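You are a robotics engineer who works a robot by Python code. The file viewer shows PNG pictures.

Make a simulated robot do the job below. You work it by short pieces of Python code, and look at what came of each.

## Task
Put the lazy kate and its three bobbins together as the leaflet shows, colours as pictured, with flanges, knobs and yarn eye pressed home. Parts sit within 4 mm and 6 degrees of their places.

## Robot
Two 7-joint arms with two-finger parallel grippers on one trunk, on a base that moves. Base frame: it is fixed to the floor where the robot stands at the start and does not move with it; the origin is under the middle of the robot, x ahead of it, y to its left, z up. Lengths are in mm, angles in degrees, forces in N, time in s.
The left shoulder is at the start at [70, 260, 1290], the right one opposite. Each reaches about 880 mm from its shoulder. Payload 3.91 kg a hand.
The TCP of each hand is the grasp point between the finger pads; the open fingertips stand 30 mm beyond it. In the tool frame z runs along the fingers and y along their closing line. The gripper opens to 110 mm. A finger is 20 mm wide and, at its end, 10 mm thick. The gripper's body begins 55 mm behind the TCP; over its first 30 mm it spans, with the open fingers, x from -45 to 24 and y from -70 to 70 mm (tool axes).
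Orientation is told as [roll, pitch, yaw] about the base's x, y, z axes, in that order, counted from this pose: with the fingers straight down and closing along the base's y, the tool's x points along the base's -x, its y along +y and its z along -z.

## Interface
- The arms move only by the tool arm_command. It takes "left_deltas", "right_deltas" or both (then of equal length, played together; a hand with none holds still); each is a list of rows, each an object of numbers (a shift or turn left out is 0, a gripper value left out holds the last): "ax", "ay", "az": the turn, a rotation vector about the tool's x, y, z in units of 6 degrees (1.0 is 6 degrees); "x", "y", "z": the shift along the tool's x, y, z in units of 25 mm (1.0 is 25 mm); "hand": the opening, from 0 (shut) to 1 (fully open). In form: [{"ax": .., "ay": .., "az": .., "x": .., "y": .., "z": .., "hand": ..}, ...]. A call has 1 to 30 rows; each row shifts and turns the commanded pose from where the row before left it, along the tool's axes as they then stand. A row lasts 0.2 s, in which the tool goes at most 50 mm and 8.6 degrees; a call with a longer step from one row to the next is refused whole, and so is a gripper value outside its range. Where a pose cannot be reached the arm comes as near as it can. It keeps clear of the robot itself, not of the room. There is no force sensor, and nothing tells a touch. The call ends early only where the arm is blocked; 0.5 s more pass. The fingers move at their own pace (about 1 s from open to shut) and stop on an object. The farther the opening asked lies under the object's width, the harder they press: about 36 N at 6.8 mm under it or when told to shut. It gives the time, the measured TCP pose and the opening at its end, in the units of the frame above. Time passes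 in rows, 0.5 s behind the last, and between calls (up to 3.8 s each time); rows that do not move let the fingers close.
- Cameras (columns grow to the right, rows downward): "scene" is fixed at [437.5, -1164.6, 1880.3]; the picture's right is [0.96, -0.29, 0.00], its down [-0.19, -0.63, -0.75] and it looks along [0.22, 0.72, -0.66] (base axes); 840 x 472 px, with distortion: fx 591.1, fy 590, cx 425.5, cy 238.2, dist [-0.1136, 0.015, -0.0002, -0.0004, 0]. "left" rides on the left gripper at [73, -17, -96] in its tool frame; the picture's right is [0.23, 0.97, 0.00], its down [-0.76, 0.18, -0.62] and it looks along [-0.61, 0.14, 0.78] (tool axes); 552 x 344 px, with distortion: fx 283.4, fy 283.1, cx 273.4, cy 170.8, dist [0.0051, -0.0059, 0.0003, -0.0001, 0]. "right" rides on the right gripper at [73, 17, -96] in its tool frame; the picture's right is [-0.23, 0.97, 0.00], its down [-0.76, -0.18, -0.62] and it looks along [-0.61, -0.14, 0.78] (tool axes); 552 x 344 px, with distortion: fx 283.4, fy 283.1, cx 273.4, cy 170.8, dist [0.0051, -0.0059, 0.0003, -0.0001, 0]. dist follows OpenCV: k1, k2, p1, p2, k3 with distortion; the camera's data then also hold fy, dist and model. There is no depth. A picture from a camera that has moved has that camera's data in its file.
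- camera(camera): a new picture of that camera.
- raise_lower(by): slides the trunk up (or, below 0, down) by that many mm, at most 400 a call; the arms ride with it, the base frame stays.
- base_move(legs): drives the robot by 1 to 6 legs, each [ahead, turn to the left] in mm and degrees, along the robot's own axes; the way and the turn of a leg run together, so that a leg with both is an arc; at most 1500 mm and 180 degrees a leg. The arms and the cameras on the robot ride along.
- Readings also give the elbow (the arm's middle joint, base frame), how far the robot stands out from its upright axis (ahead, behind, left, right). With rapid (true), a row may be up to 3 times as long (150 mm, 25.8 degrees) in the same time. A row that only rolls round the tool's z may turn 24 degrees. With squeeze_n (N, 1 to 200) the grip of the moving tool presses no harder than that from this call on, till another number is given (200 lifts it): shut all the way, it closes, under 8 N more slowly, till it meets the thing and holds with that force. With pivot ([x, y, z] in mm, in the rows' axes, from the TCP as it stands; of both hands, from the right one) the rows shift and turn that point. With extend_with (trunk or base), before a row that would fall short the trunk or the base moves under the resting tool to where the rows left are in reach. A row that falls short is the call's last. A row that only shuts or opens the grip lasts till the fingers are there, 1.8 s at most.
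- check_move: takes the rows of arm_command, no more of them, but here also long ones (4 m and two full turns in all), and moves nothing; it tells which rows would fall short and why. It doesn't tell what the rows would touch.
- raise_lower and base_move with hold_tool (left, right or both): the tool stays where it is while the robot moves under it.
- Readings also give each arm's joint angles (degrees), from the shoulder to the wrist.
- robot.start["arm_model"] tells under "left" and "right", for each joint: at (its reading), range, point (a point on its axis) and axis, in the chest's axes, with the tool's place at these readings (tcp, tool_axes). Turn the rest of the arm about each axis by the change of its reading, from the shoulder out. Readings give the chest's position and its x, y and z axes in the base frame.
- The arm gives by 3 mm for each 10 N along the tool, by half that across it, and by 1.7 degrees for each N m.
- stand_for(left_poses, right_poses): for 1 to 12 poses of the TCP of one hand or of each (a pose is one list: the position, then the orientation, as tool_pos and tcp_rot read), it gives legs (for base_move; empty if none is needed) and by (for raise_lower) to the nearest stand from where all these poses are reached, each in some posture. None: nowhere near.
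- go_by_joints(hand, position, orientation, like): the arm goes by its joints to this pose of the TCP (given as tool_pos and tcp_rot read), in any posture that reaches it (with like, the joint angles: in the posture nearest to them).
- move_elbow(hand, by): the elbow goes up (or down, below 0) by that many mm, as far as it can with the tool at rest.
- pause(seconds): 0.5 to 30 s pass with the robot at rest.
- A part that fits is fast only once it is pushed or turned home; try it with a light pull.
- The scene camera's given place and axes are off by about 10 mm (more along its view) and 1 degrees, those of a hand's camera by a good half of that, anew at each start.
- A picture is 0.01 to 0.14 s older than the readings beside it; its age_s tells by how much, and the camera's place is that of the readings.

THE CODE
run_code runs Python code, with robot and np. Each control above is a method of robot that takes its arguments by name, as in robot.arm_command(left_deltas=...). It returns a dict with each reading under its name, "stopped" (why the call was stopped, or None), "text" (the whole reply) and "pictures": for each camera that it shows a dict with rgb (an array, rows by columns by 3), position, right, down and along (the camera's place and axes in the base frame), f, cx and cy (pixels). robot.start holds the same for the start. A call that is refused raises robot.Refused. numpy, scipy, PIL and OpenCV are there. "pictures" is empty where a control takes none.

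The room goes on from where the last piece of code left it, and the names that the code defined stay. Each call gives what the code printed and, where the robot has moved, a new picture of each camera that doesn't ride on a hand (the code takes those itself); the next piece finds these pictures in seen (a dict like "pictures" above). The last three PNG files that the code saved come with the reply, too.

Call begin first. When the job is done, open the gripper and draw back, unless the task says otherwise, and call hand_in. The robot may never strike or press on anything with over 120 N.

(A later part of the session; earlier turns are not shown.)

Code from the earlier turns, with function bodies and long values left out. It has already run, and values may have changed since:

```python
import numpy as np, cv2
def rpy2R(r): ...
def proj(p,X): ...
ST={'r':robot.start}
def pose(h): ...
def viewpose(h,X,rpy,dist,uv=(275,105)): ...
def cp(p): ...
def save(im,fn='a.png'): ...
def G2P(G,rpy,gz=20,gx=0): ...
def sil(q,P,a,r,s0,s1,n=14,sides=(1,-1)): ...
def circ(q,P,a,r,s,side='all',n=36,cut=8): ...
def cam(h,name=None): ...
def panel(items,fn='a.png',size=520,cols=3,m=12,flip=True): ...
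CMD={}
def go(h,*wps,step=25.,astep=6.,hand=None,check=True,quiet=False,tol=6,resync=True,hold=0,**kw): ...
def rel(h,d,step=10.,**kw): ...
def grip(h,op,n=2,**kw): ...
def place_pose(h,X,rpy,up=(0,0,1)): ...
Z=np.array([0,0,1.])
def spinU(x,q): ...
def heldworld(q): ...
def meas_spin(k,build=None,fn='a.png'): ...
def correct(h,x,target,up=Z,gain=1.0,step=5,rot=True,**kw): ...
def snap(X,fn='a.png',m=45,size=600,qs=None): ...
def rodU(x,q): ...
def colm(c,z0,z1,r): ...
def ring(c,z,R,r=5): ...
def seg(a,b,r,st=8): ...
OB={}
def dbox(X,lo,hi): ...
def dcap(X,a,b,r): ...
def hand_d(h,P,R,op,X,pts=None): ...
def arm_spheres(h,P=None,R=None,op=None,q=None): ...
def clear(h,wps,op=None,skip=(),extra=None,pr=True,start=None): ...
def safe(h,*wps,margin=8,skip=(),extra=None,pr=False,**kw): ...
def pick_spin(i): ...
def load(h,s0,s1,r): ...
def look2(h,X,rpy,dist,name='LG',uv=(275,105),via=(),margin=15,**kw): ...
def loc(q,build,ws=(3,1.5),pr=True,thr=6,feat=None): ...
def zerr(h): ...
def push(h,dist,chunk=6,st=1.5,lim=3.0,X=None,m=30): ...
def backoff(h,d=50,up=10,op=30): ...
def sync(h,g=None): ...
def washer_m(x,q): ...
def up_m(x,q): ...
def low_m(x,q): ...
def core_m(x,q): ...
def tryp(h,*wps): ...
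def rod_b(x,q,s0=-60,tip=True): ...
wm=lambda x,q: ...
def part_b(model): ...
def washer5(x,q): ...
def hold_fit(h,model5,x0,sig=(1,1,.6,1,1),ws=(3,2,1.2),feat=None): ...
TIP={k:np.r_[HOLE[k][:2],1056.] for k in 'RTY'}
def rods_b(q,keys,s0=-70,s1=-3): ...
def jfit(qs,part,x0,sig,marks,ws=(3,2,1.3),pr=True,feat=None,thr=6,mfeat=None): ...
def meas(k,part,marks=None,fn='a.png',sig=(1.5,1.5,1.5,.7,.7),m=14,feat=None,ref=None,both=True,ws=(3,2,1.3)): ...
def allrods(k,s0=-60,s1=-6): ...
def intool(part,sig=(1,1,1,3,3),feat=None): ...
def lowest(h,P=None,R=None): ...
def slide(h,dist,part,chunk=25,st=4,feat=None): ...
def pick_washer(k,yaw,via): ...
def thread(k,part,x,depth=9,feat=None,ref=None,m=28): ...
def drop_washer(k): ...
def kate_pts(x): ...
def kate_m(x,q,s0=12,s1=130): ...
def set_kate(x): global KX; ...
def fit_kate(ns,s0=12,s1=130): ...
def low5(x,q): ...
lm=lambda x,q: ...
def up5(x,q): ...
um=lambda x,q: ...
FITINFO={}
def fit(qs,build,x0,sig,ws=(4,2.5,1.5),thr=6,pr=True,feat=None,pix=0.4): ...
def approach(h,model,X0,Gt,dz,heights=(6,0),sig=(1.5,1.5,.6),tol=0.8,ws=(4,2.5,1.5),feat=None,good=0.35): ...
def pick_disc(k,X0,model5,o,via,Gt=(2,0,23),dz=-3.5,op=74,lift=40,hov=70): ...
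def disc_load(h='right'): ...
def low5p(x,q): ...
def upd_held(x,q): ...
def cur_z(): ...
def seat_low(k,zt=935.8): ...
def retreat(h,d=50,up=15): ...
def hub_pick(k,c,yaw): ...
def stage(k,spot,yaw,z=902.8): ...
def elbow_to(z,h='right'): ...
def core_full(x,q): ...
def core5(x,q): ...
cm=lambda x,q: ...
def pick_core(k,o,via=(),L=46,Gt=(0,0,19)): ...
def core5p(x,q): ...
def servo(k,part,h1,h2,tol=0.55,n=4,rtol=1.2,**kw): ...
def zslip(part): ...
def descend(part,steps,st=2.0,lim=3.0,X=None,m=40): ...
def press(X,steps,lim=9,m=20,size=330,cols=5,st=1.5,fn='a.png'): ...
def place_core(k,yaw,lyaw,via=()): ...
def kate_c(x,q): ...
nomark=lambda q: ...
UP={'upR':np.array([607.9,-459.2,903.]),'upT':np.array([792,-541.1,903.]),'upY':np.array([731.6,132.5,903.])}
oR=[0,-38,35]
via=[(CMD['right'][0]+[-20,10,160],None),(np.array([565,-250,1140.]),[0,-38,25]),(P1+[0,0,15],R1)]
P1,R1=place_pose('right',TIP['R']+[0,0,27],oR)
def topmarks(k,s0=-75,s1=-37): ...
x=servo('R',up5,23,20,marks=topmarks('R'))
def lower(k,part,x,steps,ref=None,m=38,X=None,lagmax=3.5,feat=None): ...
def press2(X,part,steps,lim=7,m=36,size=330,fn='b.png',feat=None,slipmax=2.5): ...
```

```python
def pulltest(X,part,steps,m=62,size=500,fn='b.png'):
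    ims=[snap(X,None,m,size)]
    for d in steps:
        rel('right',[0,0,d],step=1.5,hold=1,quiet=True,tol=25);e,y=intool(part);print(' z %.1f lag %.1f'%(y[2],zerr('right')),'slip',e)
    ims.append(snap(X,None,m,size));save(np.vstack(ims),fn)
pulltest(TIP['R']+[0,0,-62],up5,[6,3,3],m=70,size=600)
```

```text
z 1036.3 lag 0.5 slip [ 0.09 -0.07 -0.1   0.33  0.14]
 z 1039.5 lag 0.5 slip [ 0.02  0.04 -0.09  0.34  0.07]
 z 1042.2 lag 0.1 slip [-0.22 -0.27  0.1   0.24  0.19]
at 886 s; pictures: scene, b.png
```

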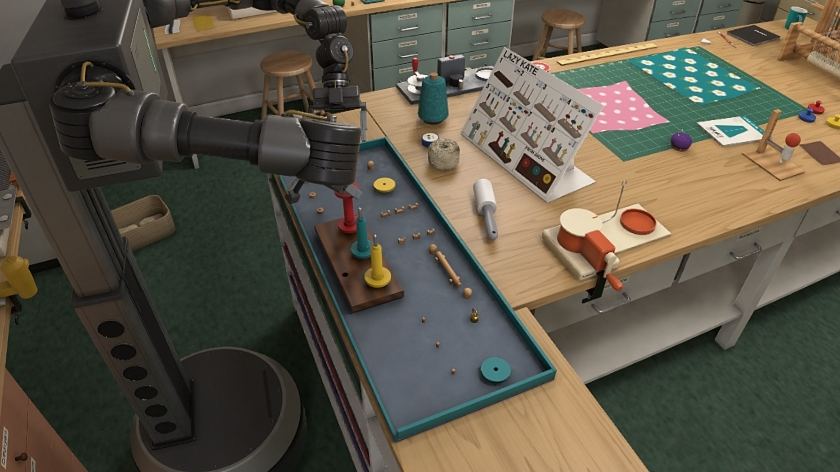

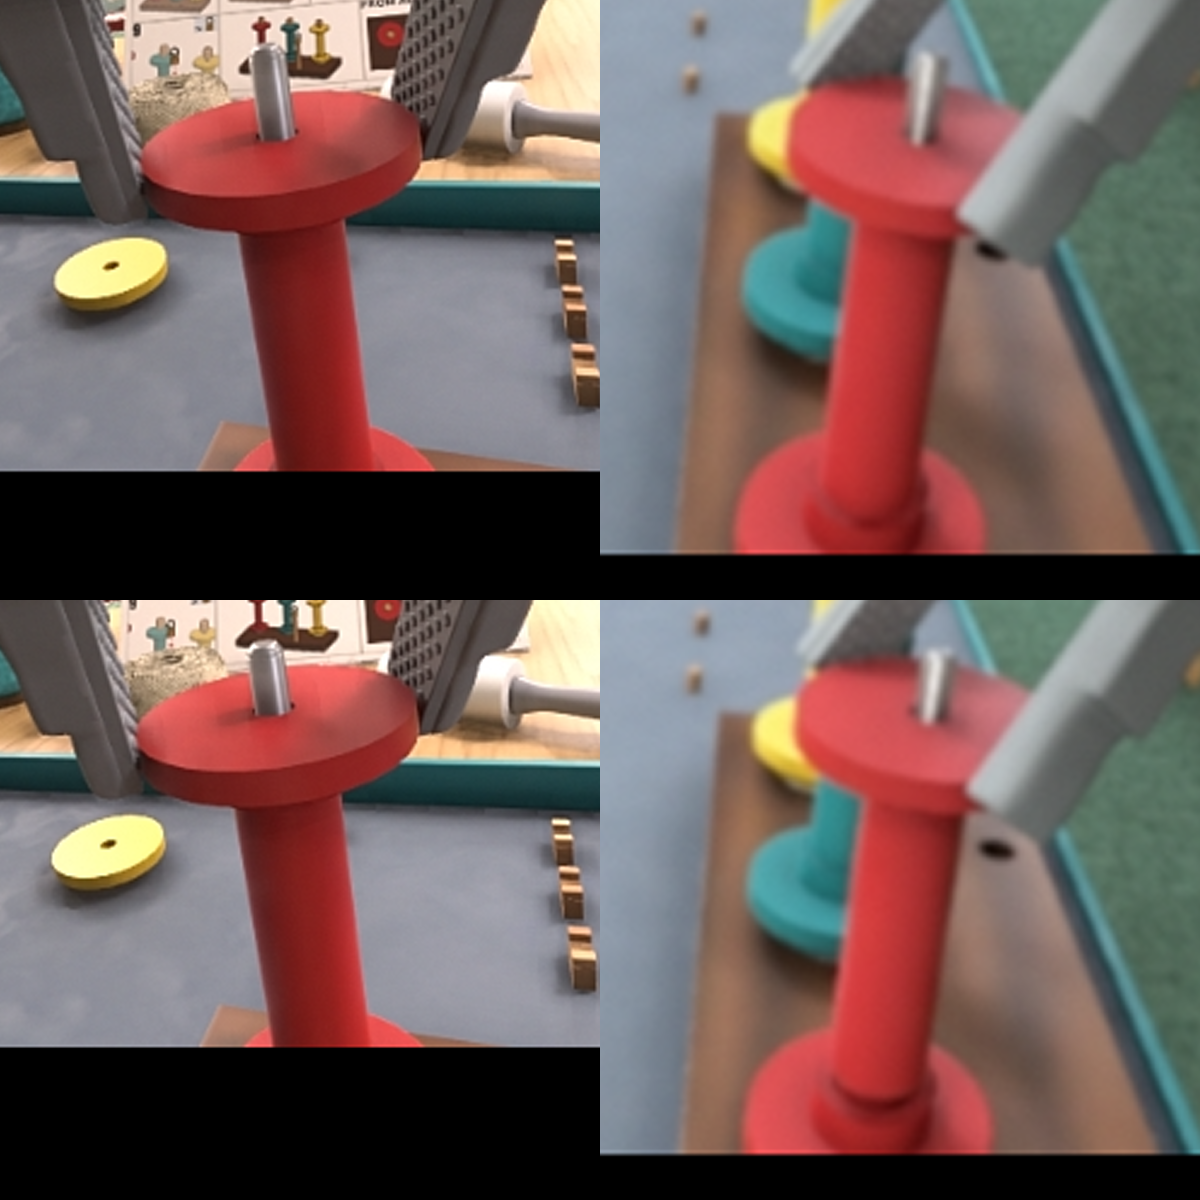

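```python
press2(TIP['R']+[0,0,-62],up5,[3,3,3,3,2],lim=7,m=70,size=330)
def letgo(op,back=55,up=12):
    lag=zerr('right');d=(pose('right')[0]-CMD['right'][0])
    rel('right',[d[0]*.5,d[1]*.5,lag],step=1.5,hold=1,tol=25)
    grip('right',op); retreat('right',back,up)
letgo(78,back=50,up=25)
OB['upRon']=[np.r_[TIP['R'][:2]+22*np.array([np.cos(t),np.sin(t)]),1033,8] for t in np.linspace(0,2*np.pi,12,endpoint=False)]
snap(TIP['R']+[0,0,-62],'a.png',m=85,size=700)
print(OB['upT'][:3],len(OB['upT']))
```

```text
z 1039.8 lag 0.2 side [1.5  0.01] slip [-0.14 -0.15  0.02  0.31  0.14]
 z 1037.1 lag 1.3 side [1.2  1.11] slip [ 0.02 -0.08 -0.07  0.35  0.11]
 z 1037.3 lag 4.2 side [0.7  0.91] slip [ 0.09  0.01 -0.1   0.32  0.07]
 z 1037.3 lag 7.0 side [-0.3  -0.19] slip [-0.   -0.   -0.04  0.42  0.24]
right t 889.9 [ 587.5  -52.9 1054. ] err [ 0.15 -0.39  0.2 ] [  0.  -37.7  34.9] op 58.7 q [  81   21 -115  116  -38  -49  130] elb [ 525 -370 1357]
right opening 77.9 None
right t 893.0 [ 548.5  -80.5 1078.4] err [ 1.95  0.84 -0.39] [ -0.2 -37.8  34.9] op 77.9 q [  84   24 -116  127  -44  -54  139] elb [ 523 -391 1380]
[(np.float64(820.2), np.float64(-541.1), 898, 5), (np.float64(818.8785259399692), np.float64(-532.7565411518765), 898, 5), (np.float64(815.0434588481236), np.float64(-525.2297981881032), 898, 5)] 20
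at 893 s; pictures: scene, b.png, a.png
```

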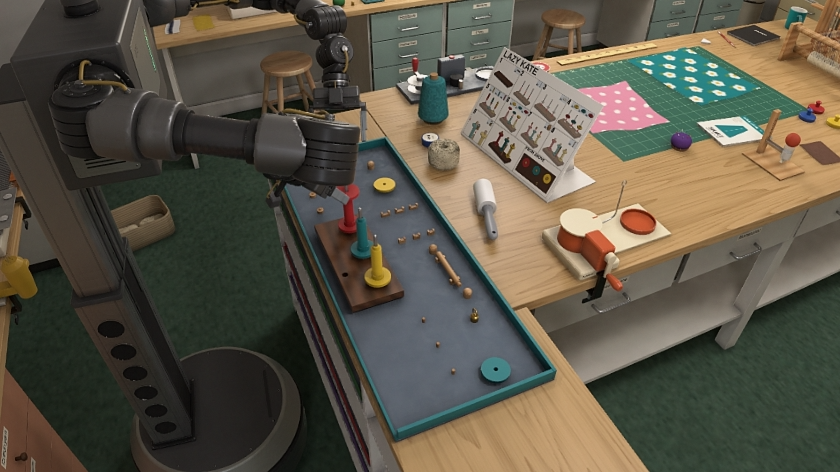

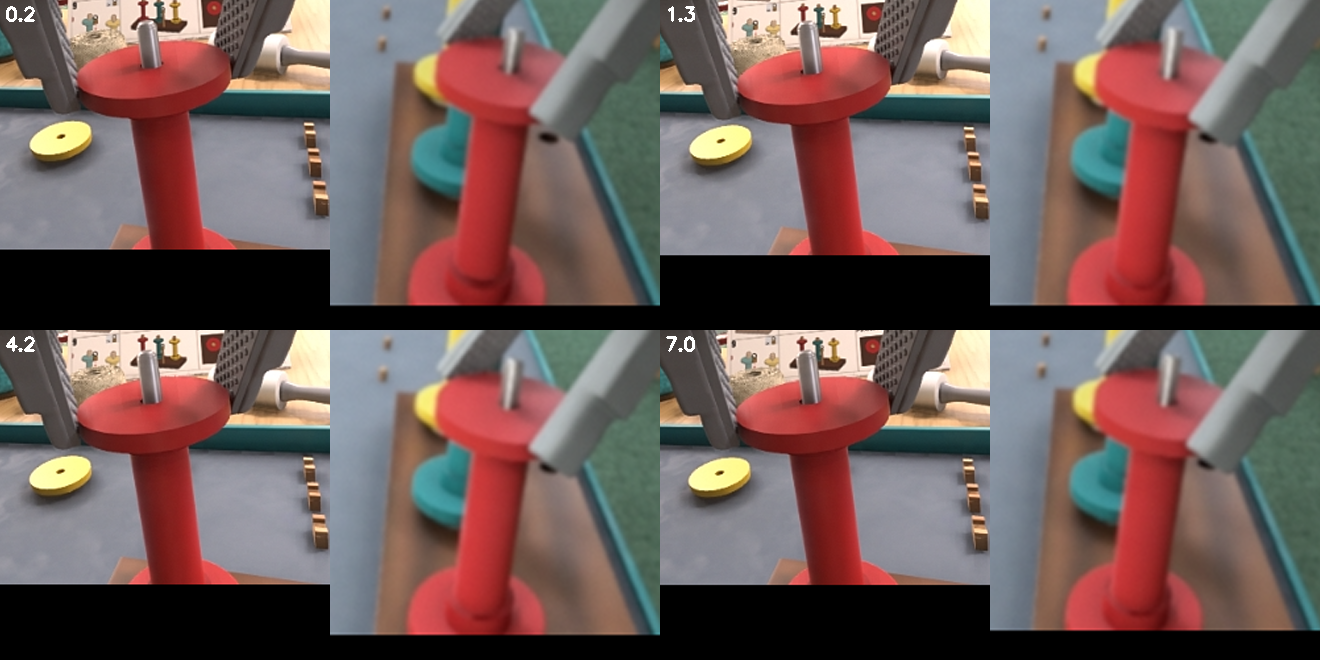

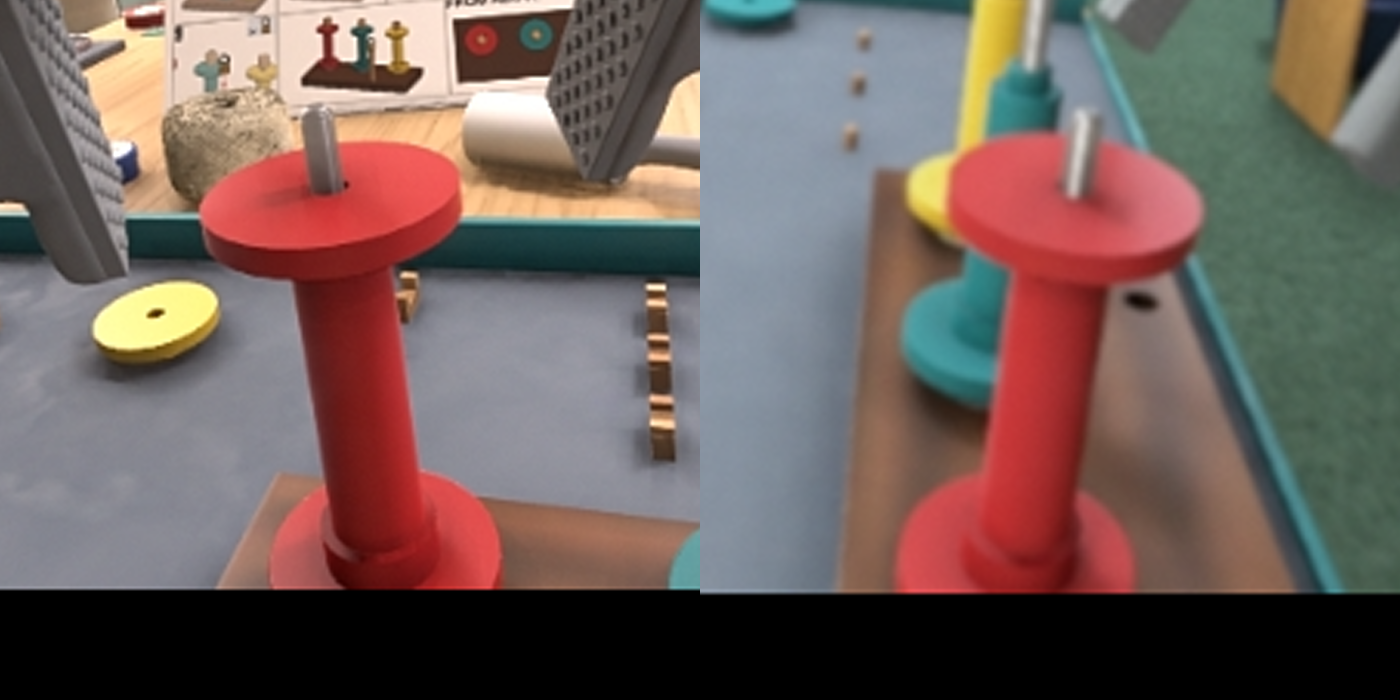

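```python
A=np.array(OB['rim']);B=np.array(OB['far']);print(A[A[:,1]<-520][::3].round(0));print(B[B[:,1]<-450][::2].round(0))
v1=(np.array([530,-200,1150.]),[0,-38,25]);v2=(np.array([650,-420,1100.]),[0,-38,0])
for yaw in (0,-15,-30,-45):
    o=[0,-38,yaw];Pg=G2P(UP['upT']+[0,0,-3.5],o,23,2)
    print(yaw,Pg,tryp('right',v1,v2,(Pg+[0,0,70],o),(Pg,o)))
    clear('right',[v1,v2,(Pg+[0,0,70],o),(Pg,o)],op=74,skip=['upT'])
```

```text
[[ 903. -586.  913.    5.]
 [ 900. -562.  913.    5.]
 [ 897. -538.  913.    5.]
 [ 903. -586.  913.    5.]
 [ 878. -589.  913.    5.]
 [ 854. -592.  913.    5.]
 [ 829. -595.  913.    5.]
 [ 805. -598.  913.    5.]
 [ 781. -600.  913.    5.]
 [ 756. -603.  913.    5.]
 [ 732. -606.  913.    5.]
 [ 707. -609.  913.    5.]
 [ 683. -612.  913.    5.]
 [ 658. -615.  913.    5.]
 [ 634. -618.  913.    5.]
 [ 609. -620.  913.    5.]
 [ 585. -623.  913.    5.]
 [ 560. -626.  913.    5.]
 [ 558. -610.  899.    5.]
 [ 556. -586.  899.    5.]
 [ 553. -562.  899.    5.]
 [ 550. -537.  899.    5.]]
[]
0 [ 779.42 -541.1   918.86] every row is in reach
  clr finger:26(rodT) body:90(rodT) cam:168(rodT) wrist:136(rodT) arm:178(rodT)
  clr finger:50(rodY) body:117(rodY) cam:174(rodY) wrist:170(rodY) arm:210(rodY)
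  clr finger:42(rim) body:99(rim) cam:120(rim) wrist:139(rim) arm:172(rim)
  clr finger:0(rim) body:30(rim) cam:77(rim) wrist:75(rim) arm:107(rim)
-15 [ 779.84 -537.84  918.86] every row is in reach
  clr finger:26(rodT) body:90(rodT) cam:168(rodT) wrist:136(rodT) arm:178(rodT)
  clr finger:50(rodY) body:117(rodY) cam:174(rodY) wrist:170(rodY) arm:210(rodY)
  clr finger:43(rim) body:101(rim) cam:142(rim) wrist:149(rim) arm:184(rim)
  clr finger:5(rim) body:33(rim) cam:96(rim) wrist:89(rim) arm:123(rim)
-30 [ 781.1  -534.81  918.86] every row is in reach
  clr finger:26(rodT) body:90(rodT) cam:168(rodT) wrist:136(rodT) arm:178(rodT)
  clr finger:50(rodY) body:117(rodY) cam:174(rodY) wrist:170(rodY) arm:210(rodY)
  clr finger:46(rim) body:107(rim) cam:143(eye) wrist:160(rim) arm:181(rodY)
  clr finger:7(rim) body:48(rim) cam:111(eye) wrist:105(rim) arm:141(rim)
-45 [ 783.1  -532.2   918.86] every row is in reach
  clr finger:26(rodT) body:90(rodT) cam:168(rodT) wrist:136(rodT) arm:178(rodT)
  clr finger:50(rodY) body:117(rodY) cam:174(rodY) wrist:170(rodY) arm:210(rodY)
  clr finger:50(rim) body:103(eye) cam:117(eye) wrist:148(eye) arm:164(rodY)
  clr finger:13(rim) body:51(eye) cam:77(eye) wrist:93(eye) arm:120(eye)
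at 893 s; pictures: scene
```

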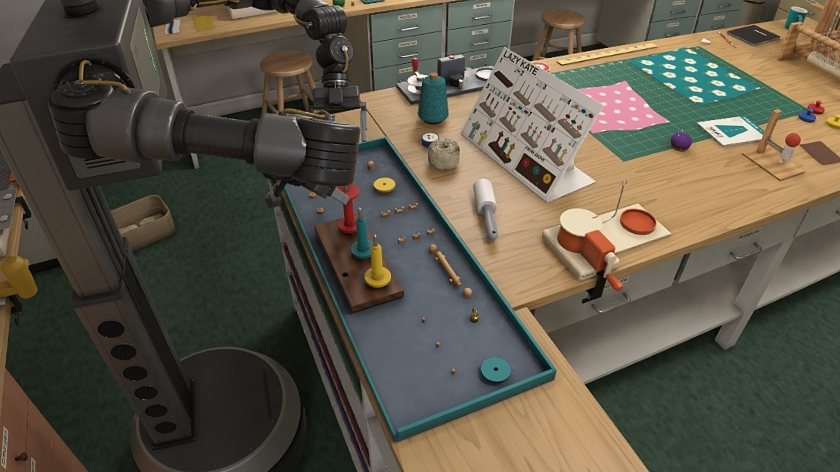

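```python
o=[0,-38,-40];Pg=G2P(UP['upT']+[0,0,-3.5],o,23,2)
safe('right',(CMD['right'][0]+[-12,-10,40],None),v1,v2,(Pg+[0,0,70],o),step=16,astep=5,hold=2,hand=74)
q=cp(cam('right'));X=fit([q],um,UP['upT'],(3,3,.6),ws=(6,3,1.5));print(X,FITINFO['good'])
rimline=[np.array([[903,-586,917],[732,-606,917.]]),np.array([[903,-586,917],[885,-440,917.]])]
panel([(q,um(X,q)+[np.linspace(a[0],a[1],20) for a in rimline])],size=1100,m=10);print(ST['r']['text'][-900:])
```

```text
right t 902.4 [ 784.6 -532.3  987.6] err [ 2.24  0.71 -1.26] [  0.2 -37.8 -39.6] op 74.0 q [  73   39 -110   54  -37  -25  144] elb [ 463 -479 1329]
fit [ 791.93 -539.74  902.72] sd [0.14 0.17 0.17] n [71] mad 0.10
[ 791.93 -539.74  902.72] 0.6120689655172413
t: 902.4
left_tool_pos: [609.4, 77.9, 1129.4]
left_tcp_rot: [0.2, -40.1, -102.4]
left_opening: 110.1
left_joint angles: [82.3, 32.4, -95.5, 97.1, -48.9, 16.6, 55.0]
left_elbow: [506.1, 436.7, 1376.7]
right_tool_pos: [784.6, -532.3, 987.6]
right_tcp_rot: [0.2, -37.8, -39.6]
right_opening: 74.0
right_joint angles: [73.4, 39.3, -109.5, 53.6, -36.8, -25.1, 144.1]
right_elbow: [463.2, -478.6, 1328.9]
right joints allow a turn about the tool's z of: [300.0, -340.0]
trunk travel left (down, up): [-938.0, 2.0]
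robot x, y, heading: [95.6, -0.7, -0.4]
stands out: [736.0, 284.0, 506.0, 582.0]
chest position: [99.4, -0.7, 1427.7]
chest axes: [[1.0, -0.0043, -0.0001], [0.0043, 1.0, 0.0001], [0.0001, -0.0001, 1.0]]
at 902 s; pictures: scene, a.png
```

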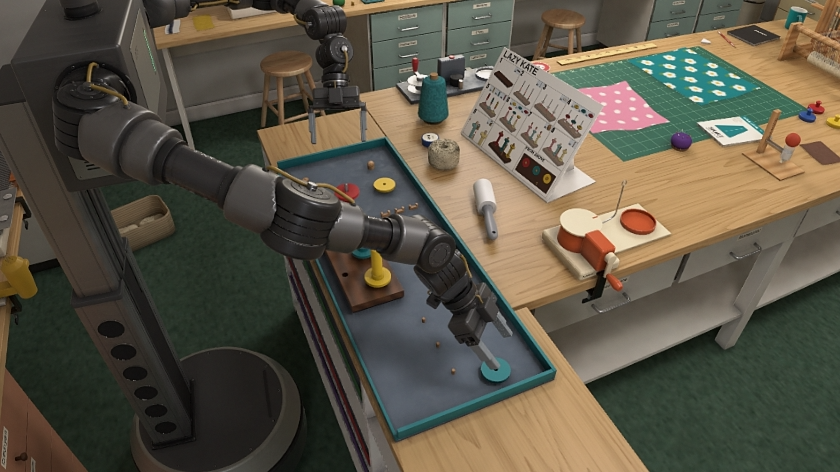

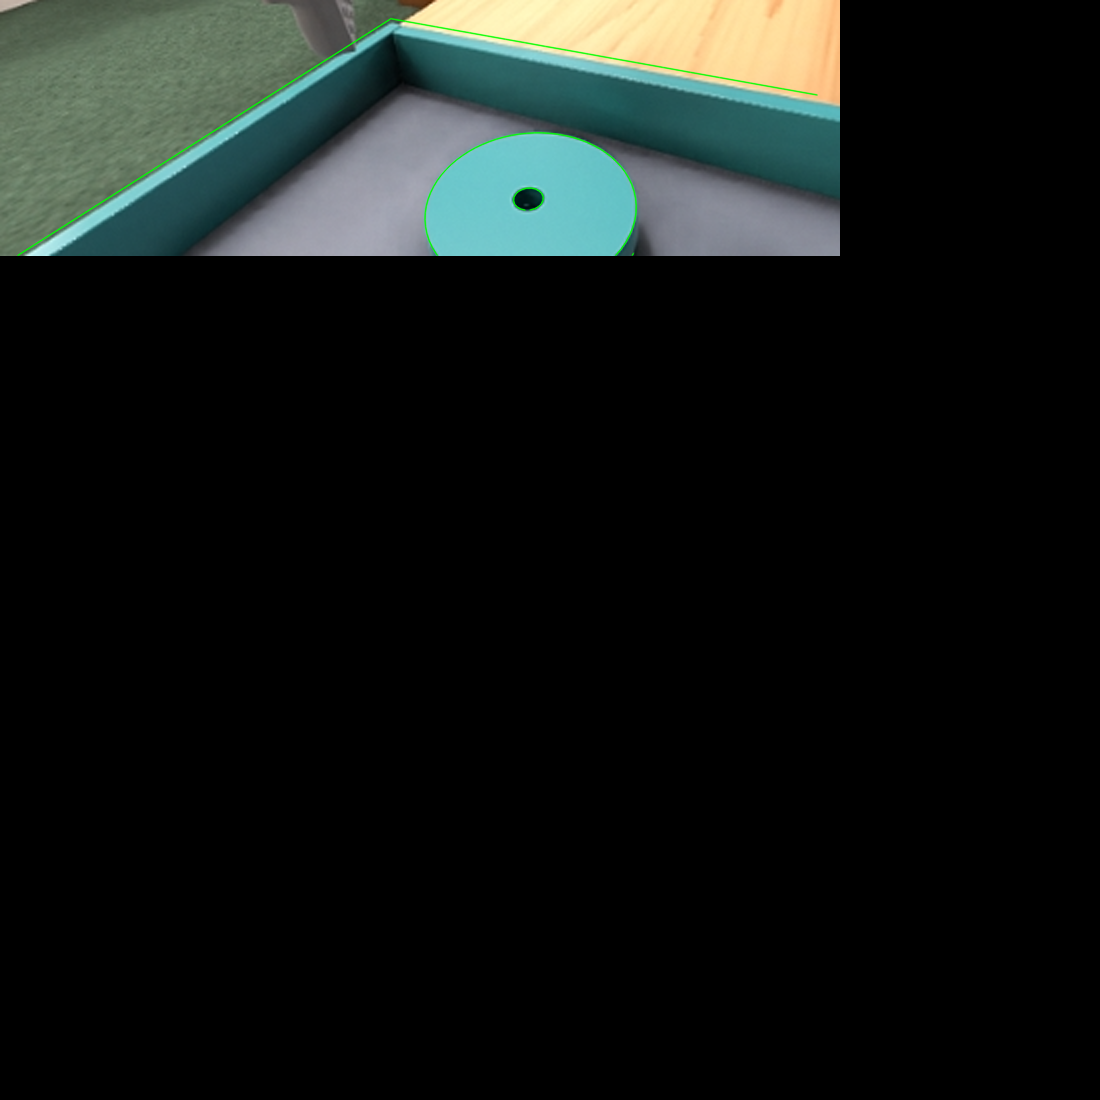

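```python
im=q['rgb'].astype(int);teal=(im[...,1]-im[...,0]>25)&(im[...,2]-im[...,0]>20)
pts=[]
for xx in np.linspace(740,870,14):
    ys=np.arange(-570,-640,-.5);uv=proj(q,np.c_[np.full(len(ys),xx),ys,np.full(len(ys),887.)])
    ok=(uv[:,0]>1)&(uv[:,0]<550)&(uv[:,1]>1)&(uv[:,1]<342)
    t=np.array([teal[int(round(v)),int(round(u))] if k else False for (u,v),k in zip(uv,ok)])
    if t.any() and not t[0]: pts.append((xx,ys[t.argmax()]))
print(np.array(pts).round(1))
R=rpy2R(o);Pg=G2P(X+[0,0,-3.5],o,23,2)
for s in (1,-1):
    print([ (Pg+R@np.array([a,s*b,c])).round(0) for a in(-10,10) for b,c in((47,30),(52,0))])
```

```text
[[ 740.  -599.5]
 [ 750.  -599. ]
 [ 760.  -597.5]
 [ 770.  -597. ]
 [ 840.  -589. ]
 [ 850.  -587. ]
 [ 860.  -586.5]
 [ 870.  -585.5]]
[array([ 833., -513.,  901.]), array([ 822., -497.,  925.]), array([ 821., -502.,  889.]), array([ 810., -487.,  912.])]
[array([ 772., -585.,  901.]), array([ 755., -577.,  925.]), array([ 760., -574.,  889.]), array([ 743., -566.,  912.])]
at 902 s; pictures: none, as the robot has not moved
```

```python
pick_disc('upT',X,up5,o,[],hov=60,lift=50)
```

```text
right t 903.1 [ 783.5 -531.5  978. ] err [ 1.21  0.15 -0.57] [  0.2 -37.8 -40.1] op 74.0 q [  72   38 -109   52  -36  -25  144] elb [ 466 -473 1322]
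  clr finger:12(rim) body:52(eye) cam:88(eye) wrist:98(eye) arm:126(eye)
right t 905.0 [ 784.3 -530.4  946.7] err [2.01 1.25 0.13] [ -0.4 -37.9 -39.9] op 74.0 q [  69   34 -111   44  -32  -22  144] elb [ 470 -451 1297]
 part-nominal [-0.21 -0.58 -0.04] to go [ -1.25  -1.44 -27.62] good 1.00
 part-nominal [-0.39 -1.03 -0.66] to go [ -0.19  -0.18 -10.9 ] good 0.99
 part-nominal [-0.34  0.16  0.17] to go [0.22 1.6  0.19] good 0.96
 part-nominal [-0.83  0.27  0.29] to go [ 0.41 -0.96 -0.65] good 0.97
 part-nominal [-1.39 -0.47  0.56] to go [ 0.28  0.28 -0.38] good 0.97
right opening 58.6 None
fit [ 790.48 -540.65  903.34    0.06    0.2 ] sd [0.18 0.21 0.11 0.11 0.11] n [108] mad 0.06
held [-0.03  0.   20.16] [-0.61 -0.   -0.79]
right t 912.6 [ 783.7 -532.4  969.4] err [ 2.22  0.23 -0.2 ] [ -0.4 -37.9 -39.8] op 58.6 q [  72   37 -110   50  -35  -24  144] elb [ 468 -468 1315]
slip [ 0.01  0.11  0.02 -0.06 -0.15]
at 913 s; pictures: scene, a.png
```

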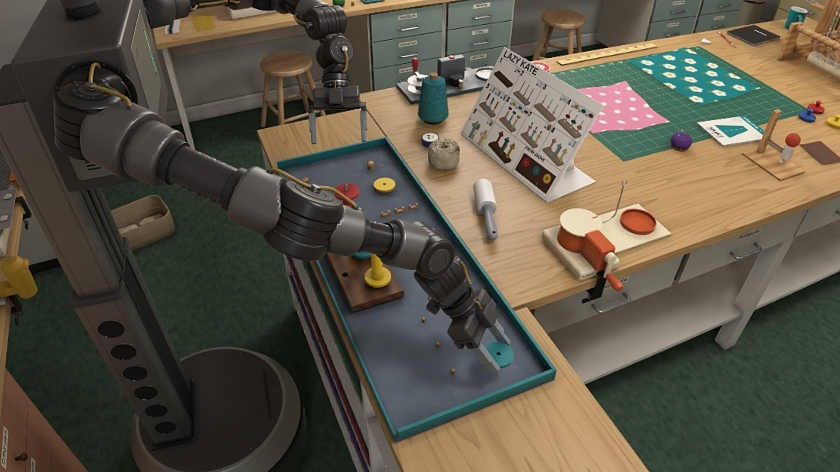

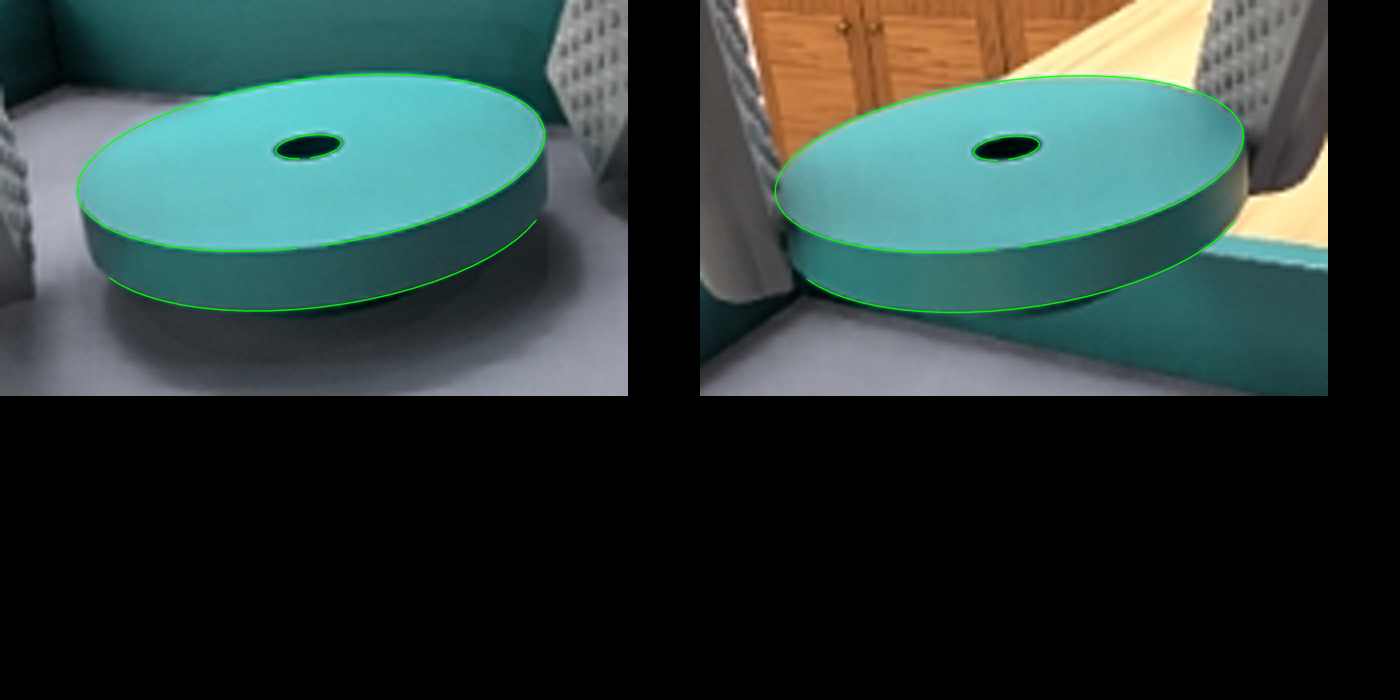

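```python
oL=[0,-38,-118]
PL=viewpose('left',TIP['T']+[0,0,-5],oL,268,(275,118));print(PL,tryp('left',(PL,oL)))
safe('left',(CMD['left'][0]+[15,0,20],None),(PL,oL),step=16,hold=1,pr=True)
oR=[0,-38,26]
P1,R1=place_pose('right',TIP['T']+[0,0,27],oR)
via=[(CMD['right'][0]+[-30,20,110],None),(np.array([660,-420,1130.]),[0,-38,0]),(np.array([600,-260,1145.]),[0,-38,22]),(P1+[0,0,35],R1)]
print(tryp('right',*via,(P1,R1),(P1+[0,0,-55],R1)))
safe('right',*via,extra=disc_load(),step=16,astep=5,hold=1,pr=True)
clear('right',[(P1+[0,0,-50],R1)],op=78,skip=['rodT','coreTon'])
go('right',(P1,R1),step=6,hold=2)
x,Q=meas('T',up5,marks=topmarks('T'))
```

```text
[ 655.9   -26.74 1132.16] every row is in reach
  clr finger:117(upRon) body:195(upRon) cam:243(upRon) wrist:225(upRon) arm:270(upRon)
  clr finger:55(rodR) body:139(rodR) cam:174(upRon) wrist:173(rodR) arm:217(rodR)
left t 915.1 [ 654.4  -26.1 1132.5] err [-1.5   0.64  0.34] [  -0.2  -37.8 -117.8] op 110.1 q [  88    8 -102   67  -55   34   40] elb [ 552  278 1400]
every row is in reach
  clr finger:48(rim) body:96(eye) cam:121(eye) wrist:146(eye) arm:171(rodY) load:43(rim)
  clr finger:146(rodY) body:146(rodY) cam:149(rodY) wrist:192(rodY) arm:199(rodY) load:142(rim)
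  clr finger:55(rodY) body:127(rodY) cam:172(rodY) wrist:171(rodY) arm:215(rodY) load:39(rodY)
  clr finger:50(rodT) body:92(other) cam:159(rodT) wrist:152(other) arm:180(other) load:26(rodT)
right t 923.2 [ 597.1 -151.9 1132.9] err [-1.06 -1.84 -0.99] [  0.  -38.   26.3] op 58.6 q [  91   35 -110  128  -53  -45  145] elb [ 495 -450 1418]
  clr finger:20(upRon) body:41(rodY) cam:136(rodY) wrist:97(rodY) arm:134(rodY)
right t 924.8 [ 600.5 -148.5 1097.4] err [ 2.34  1.56 -1.49] [  0.  -38.   26.3] op 58.6 q [  87   35 -111  125  -48  -47  138] elb [ 494 -452 1387]
jfit sd [0.25 0.13 0.45 0.12 0.12] cams [-0.75 -1.56 -0.23 -0.19 -0.23  0.31] n [(104, 52), (75, 43)]
pred [ 1.16  1.36 25.25 -0.07 -0.16] meas [ 0.59 -0.29 24.76  0.04 -0.  ]
   in tool [-0.09 -0.03 20.39] held [-0.03  0.   20.16]
at 925 s; pictures: scene, a.png
```

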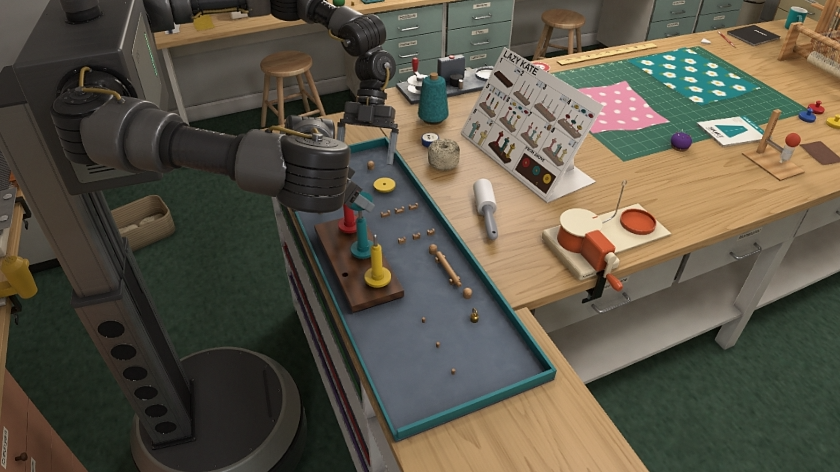

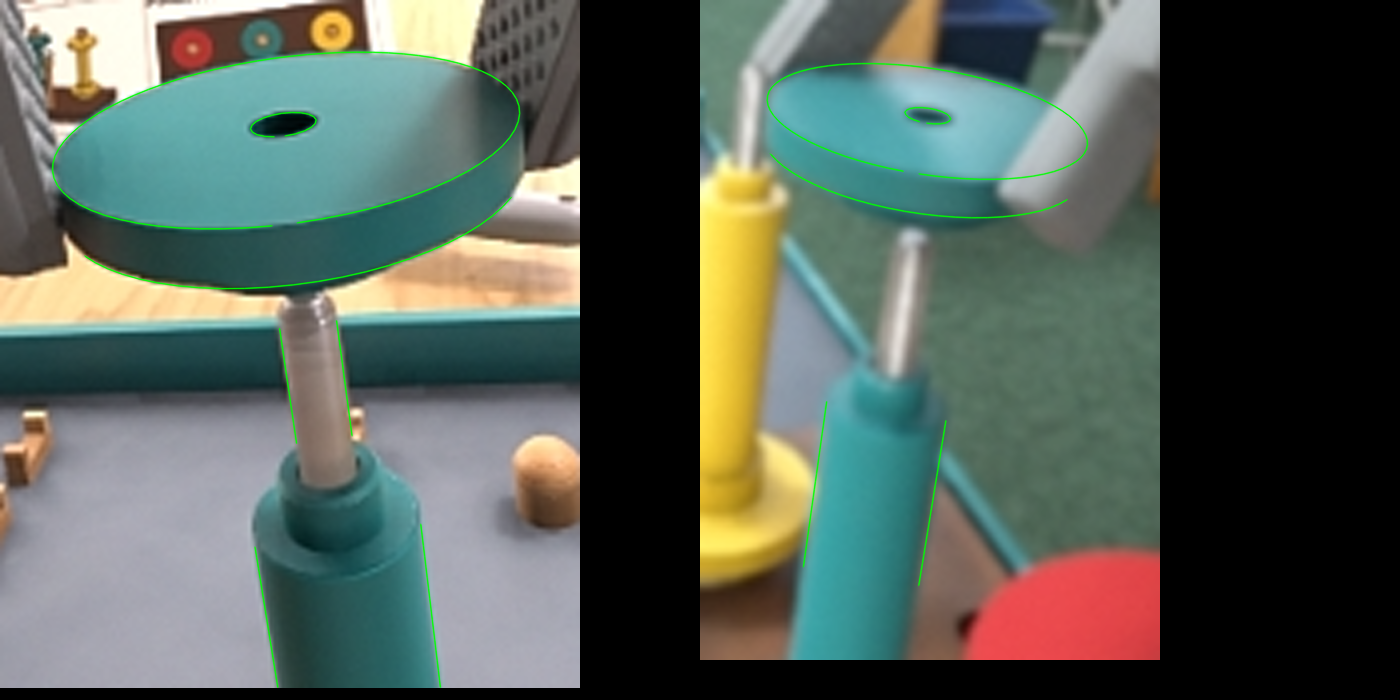

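```python
x=servo('T',up5,22,20,marks=topmarks('T'))
h=x[2]-1056
ok=lower('T',up5,x,[h-14,4,3,3,4,5])
```

```text
jfit sd [0.27 0.13 0.45 0.12 0.12] cams [-0.66 -1.54 -0.18 -0.22 -0.26  0.25] n [(104, 51), (76, 43)]
pred [ 1.16  1.36 25.25 -0.07 -0.16] meas [ 0.79 -0.23 24.78 -0.01  0.  ]
   in tool [-0.15 -0.05 20.49] held [-0.03  0.   20.16]
jfit sd [0.22 0.12 0.45 0.12 0.12] cams [-0.71 -1.16  0.   -0.18 -0.13  0.03] n [(105, 58), (80, 42)]
pred [-0.23  1.58 21.36  0.02 -0.09] meas [-0.85  0.31 21.17  0.1   0.06]
   in tool [-0.04 -0.03 20.28] held [-0.03  0.   20.16]
jfit sd [0.23 0.13 0.45 0.12 0.12] cams [-0.87 -0.81  0.02 -0.14 -0.03  0.01] n [(104, 60), (78, 42)]
pred [ 0.01  1.21 20.01  0.06 -0.07] meas [-0.75  0.32 19.84  0.13  0.08]
   in tool [-0.05 -0.03 20.31] held [-0.03  0.   20.16]
jfit sd [0.22 0.12 0.45 0.12 0.11] cams [-1.11 -0.74 -0.27 -0.2  -0.16  0.36] n [(105, 53), (77, 44)]
pred [ 0.71  0.97 23.82 -0.09 -0.13] meas [-0.29  0.21 23.3   0.04 -0.02]
   in tool [-0.06 -0.01 20.34] held [-0.03  0.   20.16]
slip [ 0.2   0.06 -0.15  0.04  0.04] at [ 0.51  1.04 14.52] lag -1.3
slip [ 0.31  0.08 -0.18 -0.02  0.03] at [ 0.41  1.62 10.14] lag -1.9
slip [ 0.42  0.16 -0.23 -0.02 -0.02] at [1.7  1.9  6.78] lag -1.2
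slip [ 0.36  0.12 -0.21 -0.    0.02] at [1.5  1.04 4.23] lag -1.5
slip [ 0.07 -0.19  0.11 -0.42  0.32] at [ 0.7   0.39 -0.77] lag -2.2
slip [ 0.24  0.01 -0.18  0.07  0.09] at [ 1.47  0.54 -4.6 ] lag -1.5
ok True
at 933 s; pictures: scene, a.png, b.png
```

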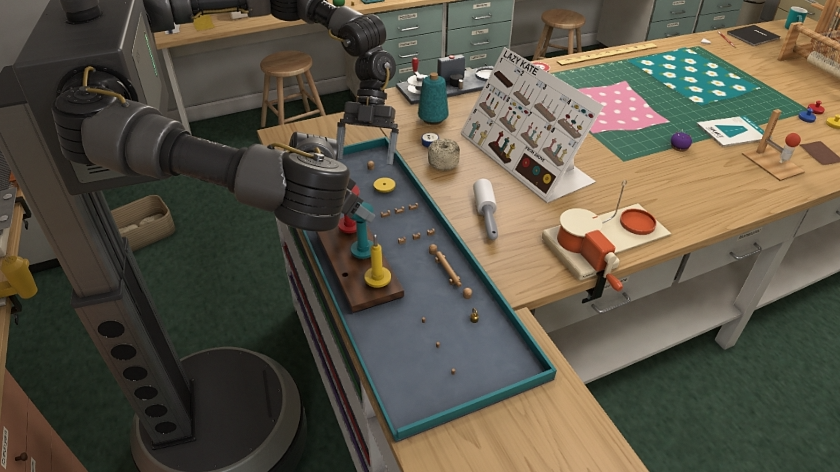

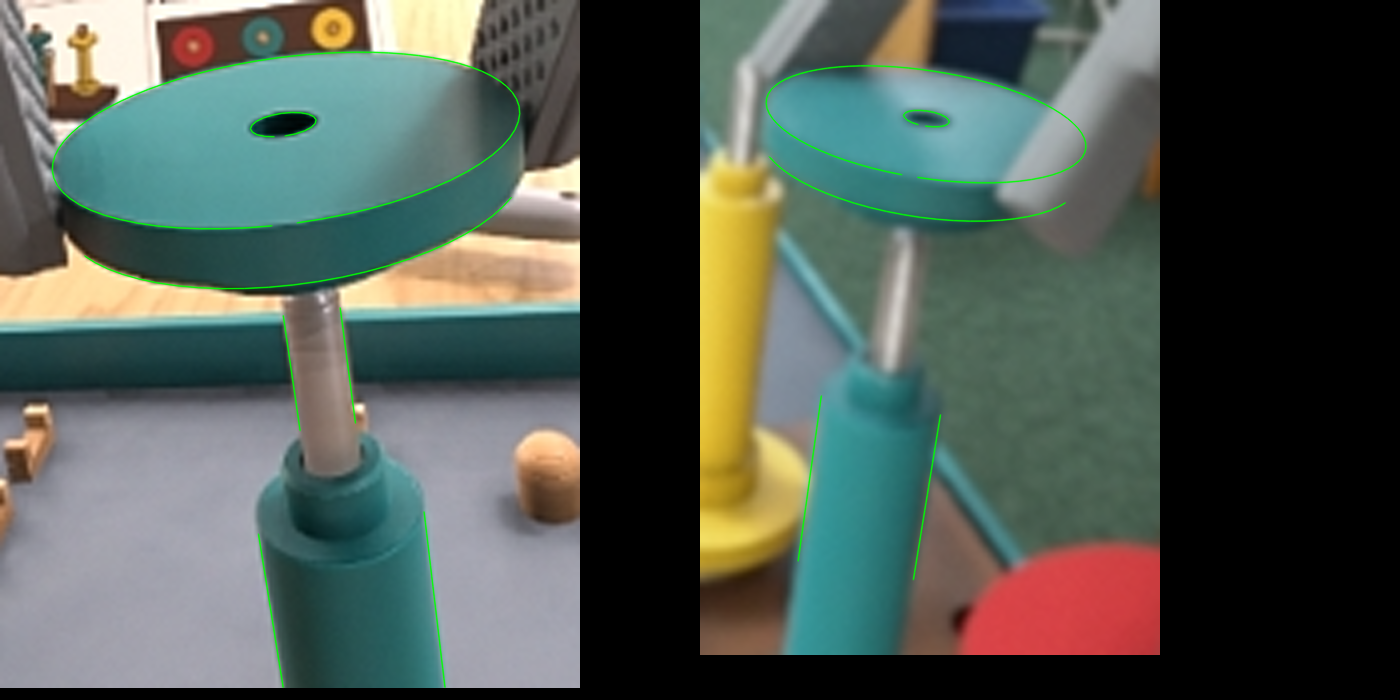

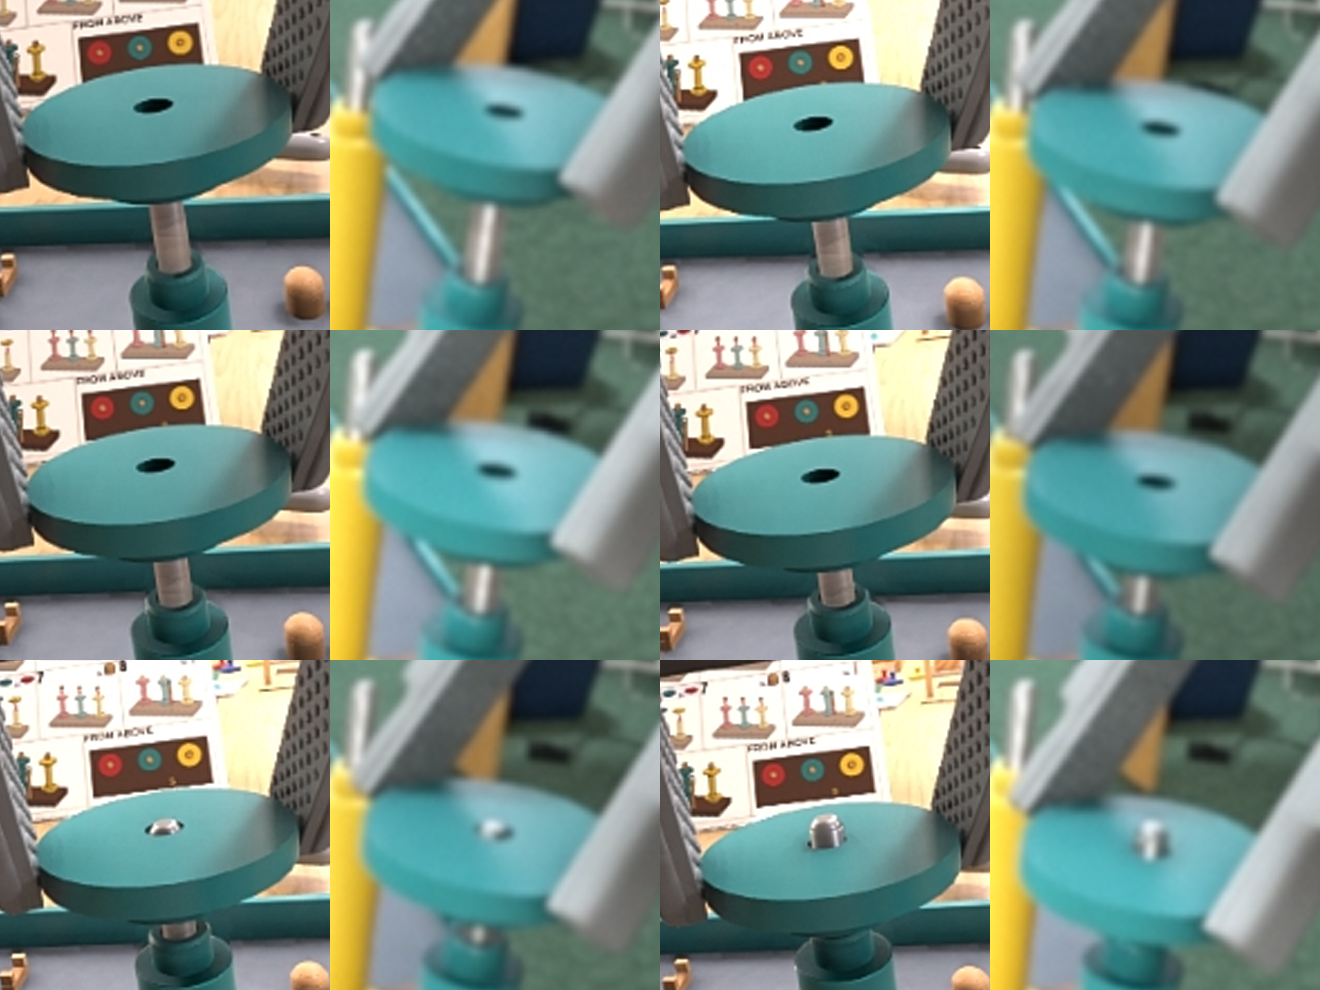

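```python
press2(TIP['T']+[0,0,-24],up5,[5,3,3,3,3,2,2,2],lim=6.2,fn='a.png')
pulltest(TIP['T']+[0,0,-62],up5,[zerr('right'),3,3],m=70,size=500)
```

```text
z 1045.6 lag -1.4 side [0.63 2.  ] slip [ 0.06 -0.08 -0.12  0.12  0.18]
 z 1042.3 lag -2.9 side [ 1.03 -0.2 ] slip [ 0.04 -0.04 -0.11  0.1   0.15]
 z 1040.4 lag -0.7 side [1.83 0.5 ] slip [-0.12 -0.11 -0.05  0.16  0.14]
 z 1036.8 lag -1.9 side [0.83 0.7 ] slip [ 0.09 -0.04 -0.16  0.14  0.11]
 z 1037.1 lag 0.7 side [0.43 0.8 ] slip [-0.14 -0.14 -0.09  0.32  0.2 ]
 z 1037.2 lag 2.7 side [0.83 0.9 ] slip [-0.27 -0.21  0.03  0.6   0.39]
 z 1036.6 lag 4.5 side [1.23 0.6 ] slip [-0.25 -0.19  0.06  0.74  0.41]
 z 1036.4 lag 6.4 side [1.13 0.8 ] slip [-0.03 -0.07 -0.07  1.04  0.46]
 z 1036.6 lag 0.3 slip [ 0.11 -0.   -0.1   0.96  0.37]
 z 1037.1 lag -2.3 slip [-0.09 -0.11 -0.01  0.97  0.4 ]
 z 1039.3 lag -2.5 slip [ 0.04 -0.08 -0.05  0.9   0.43]
at 943 s; pictures: scene, a.png, b.png
```

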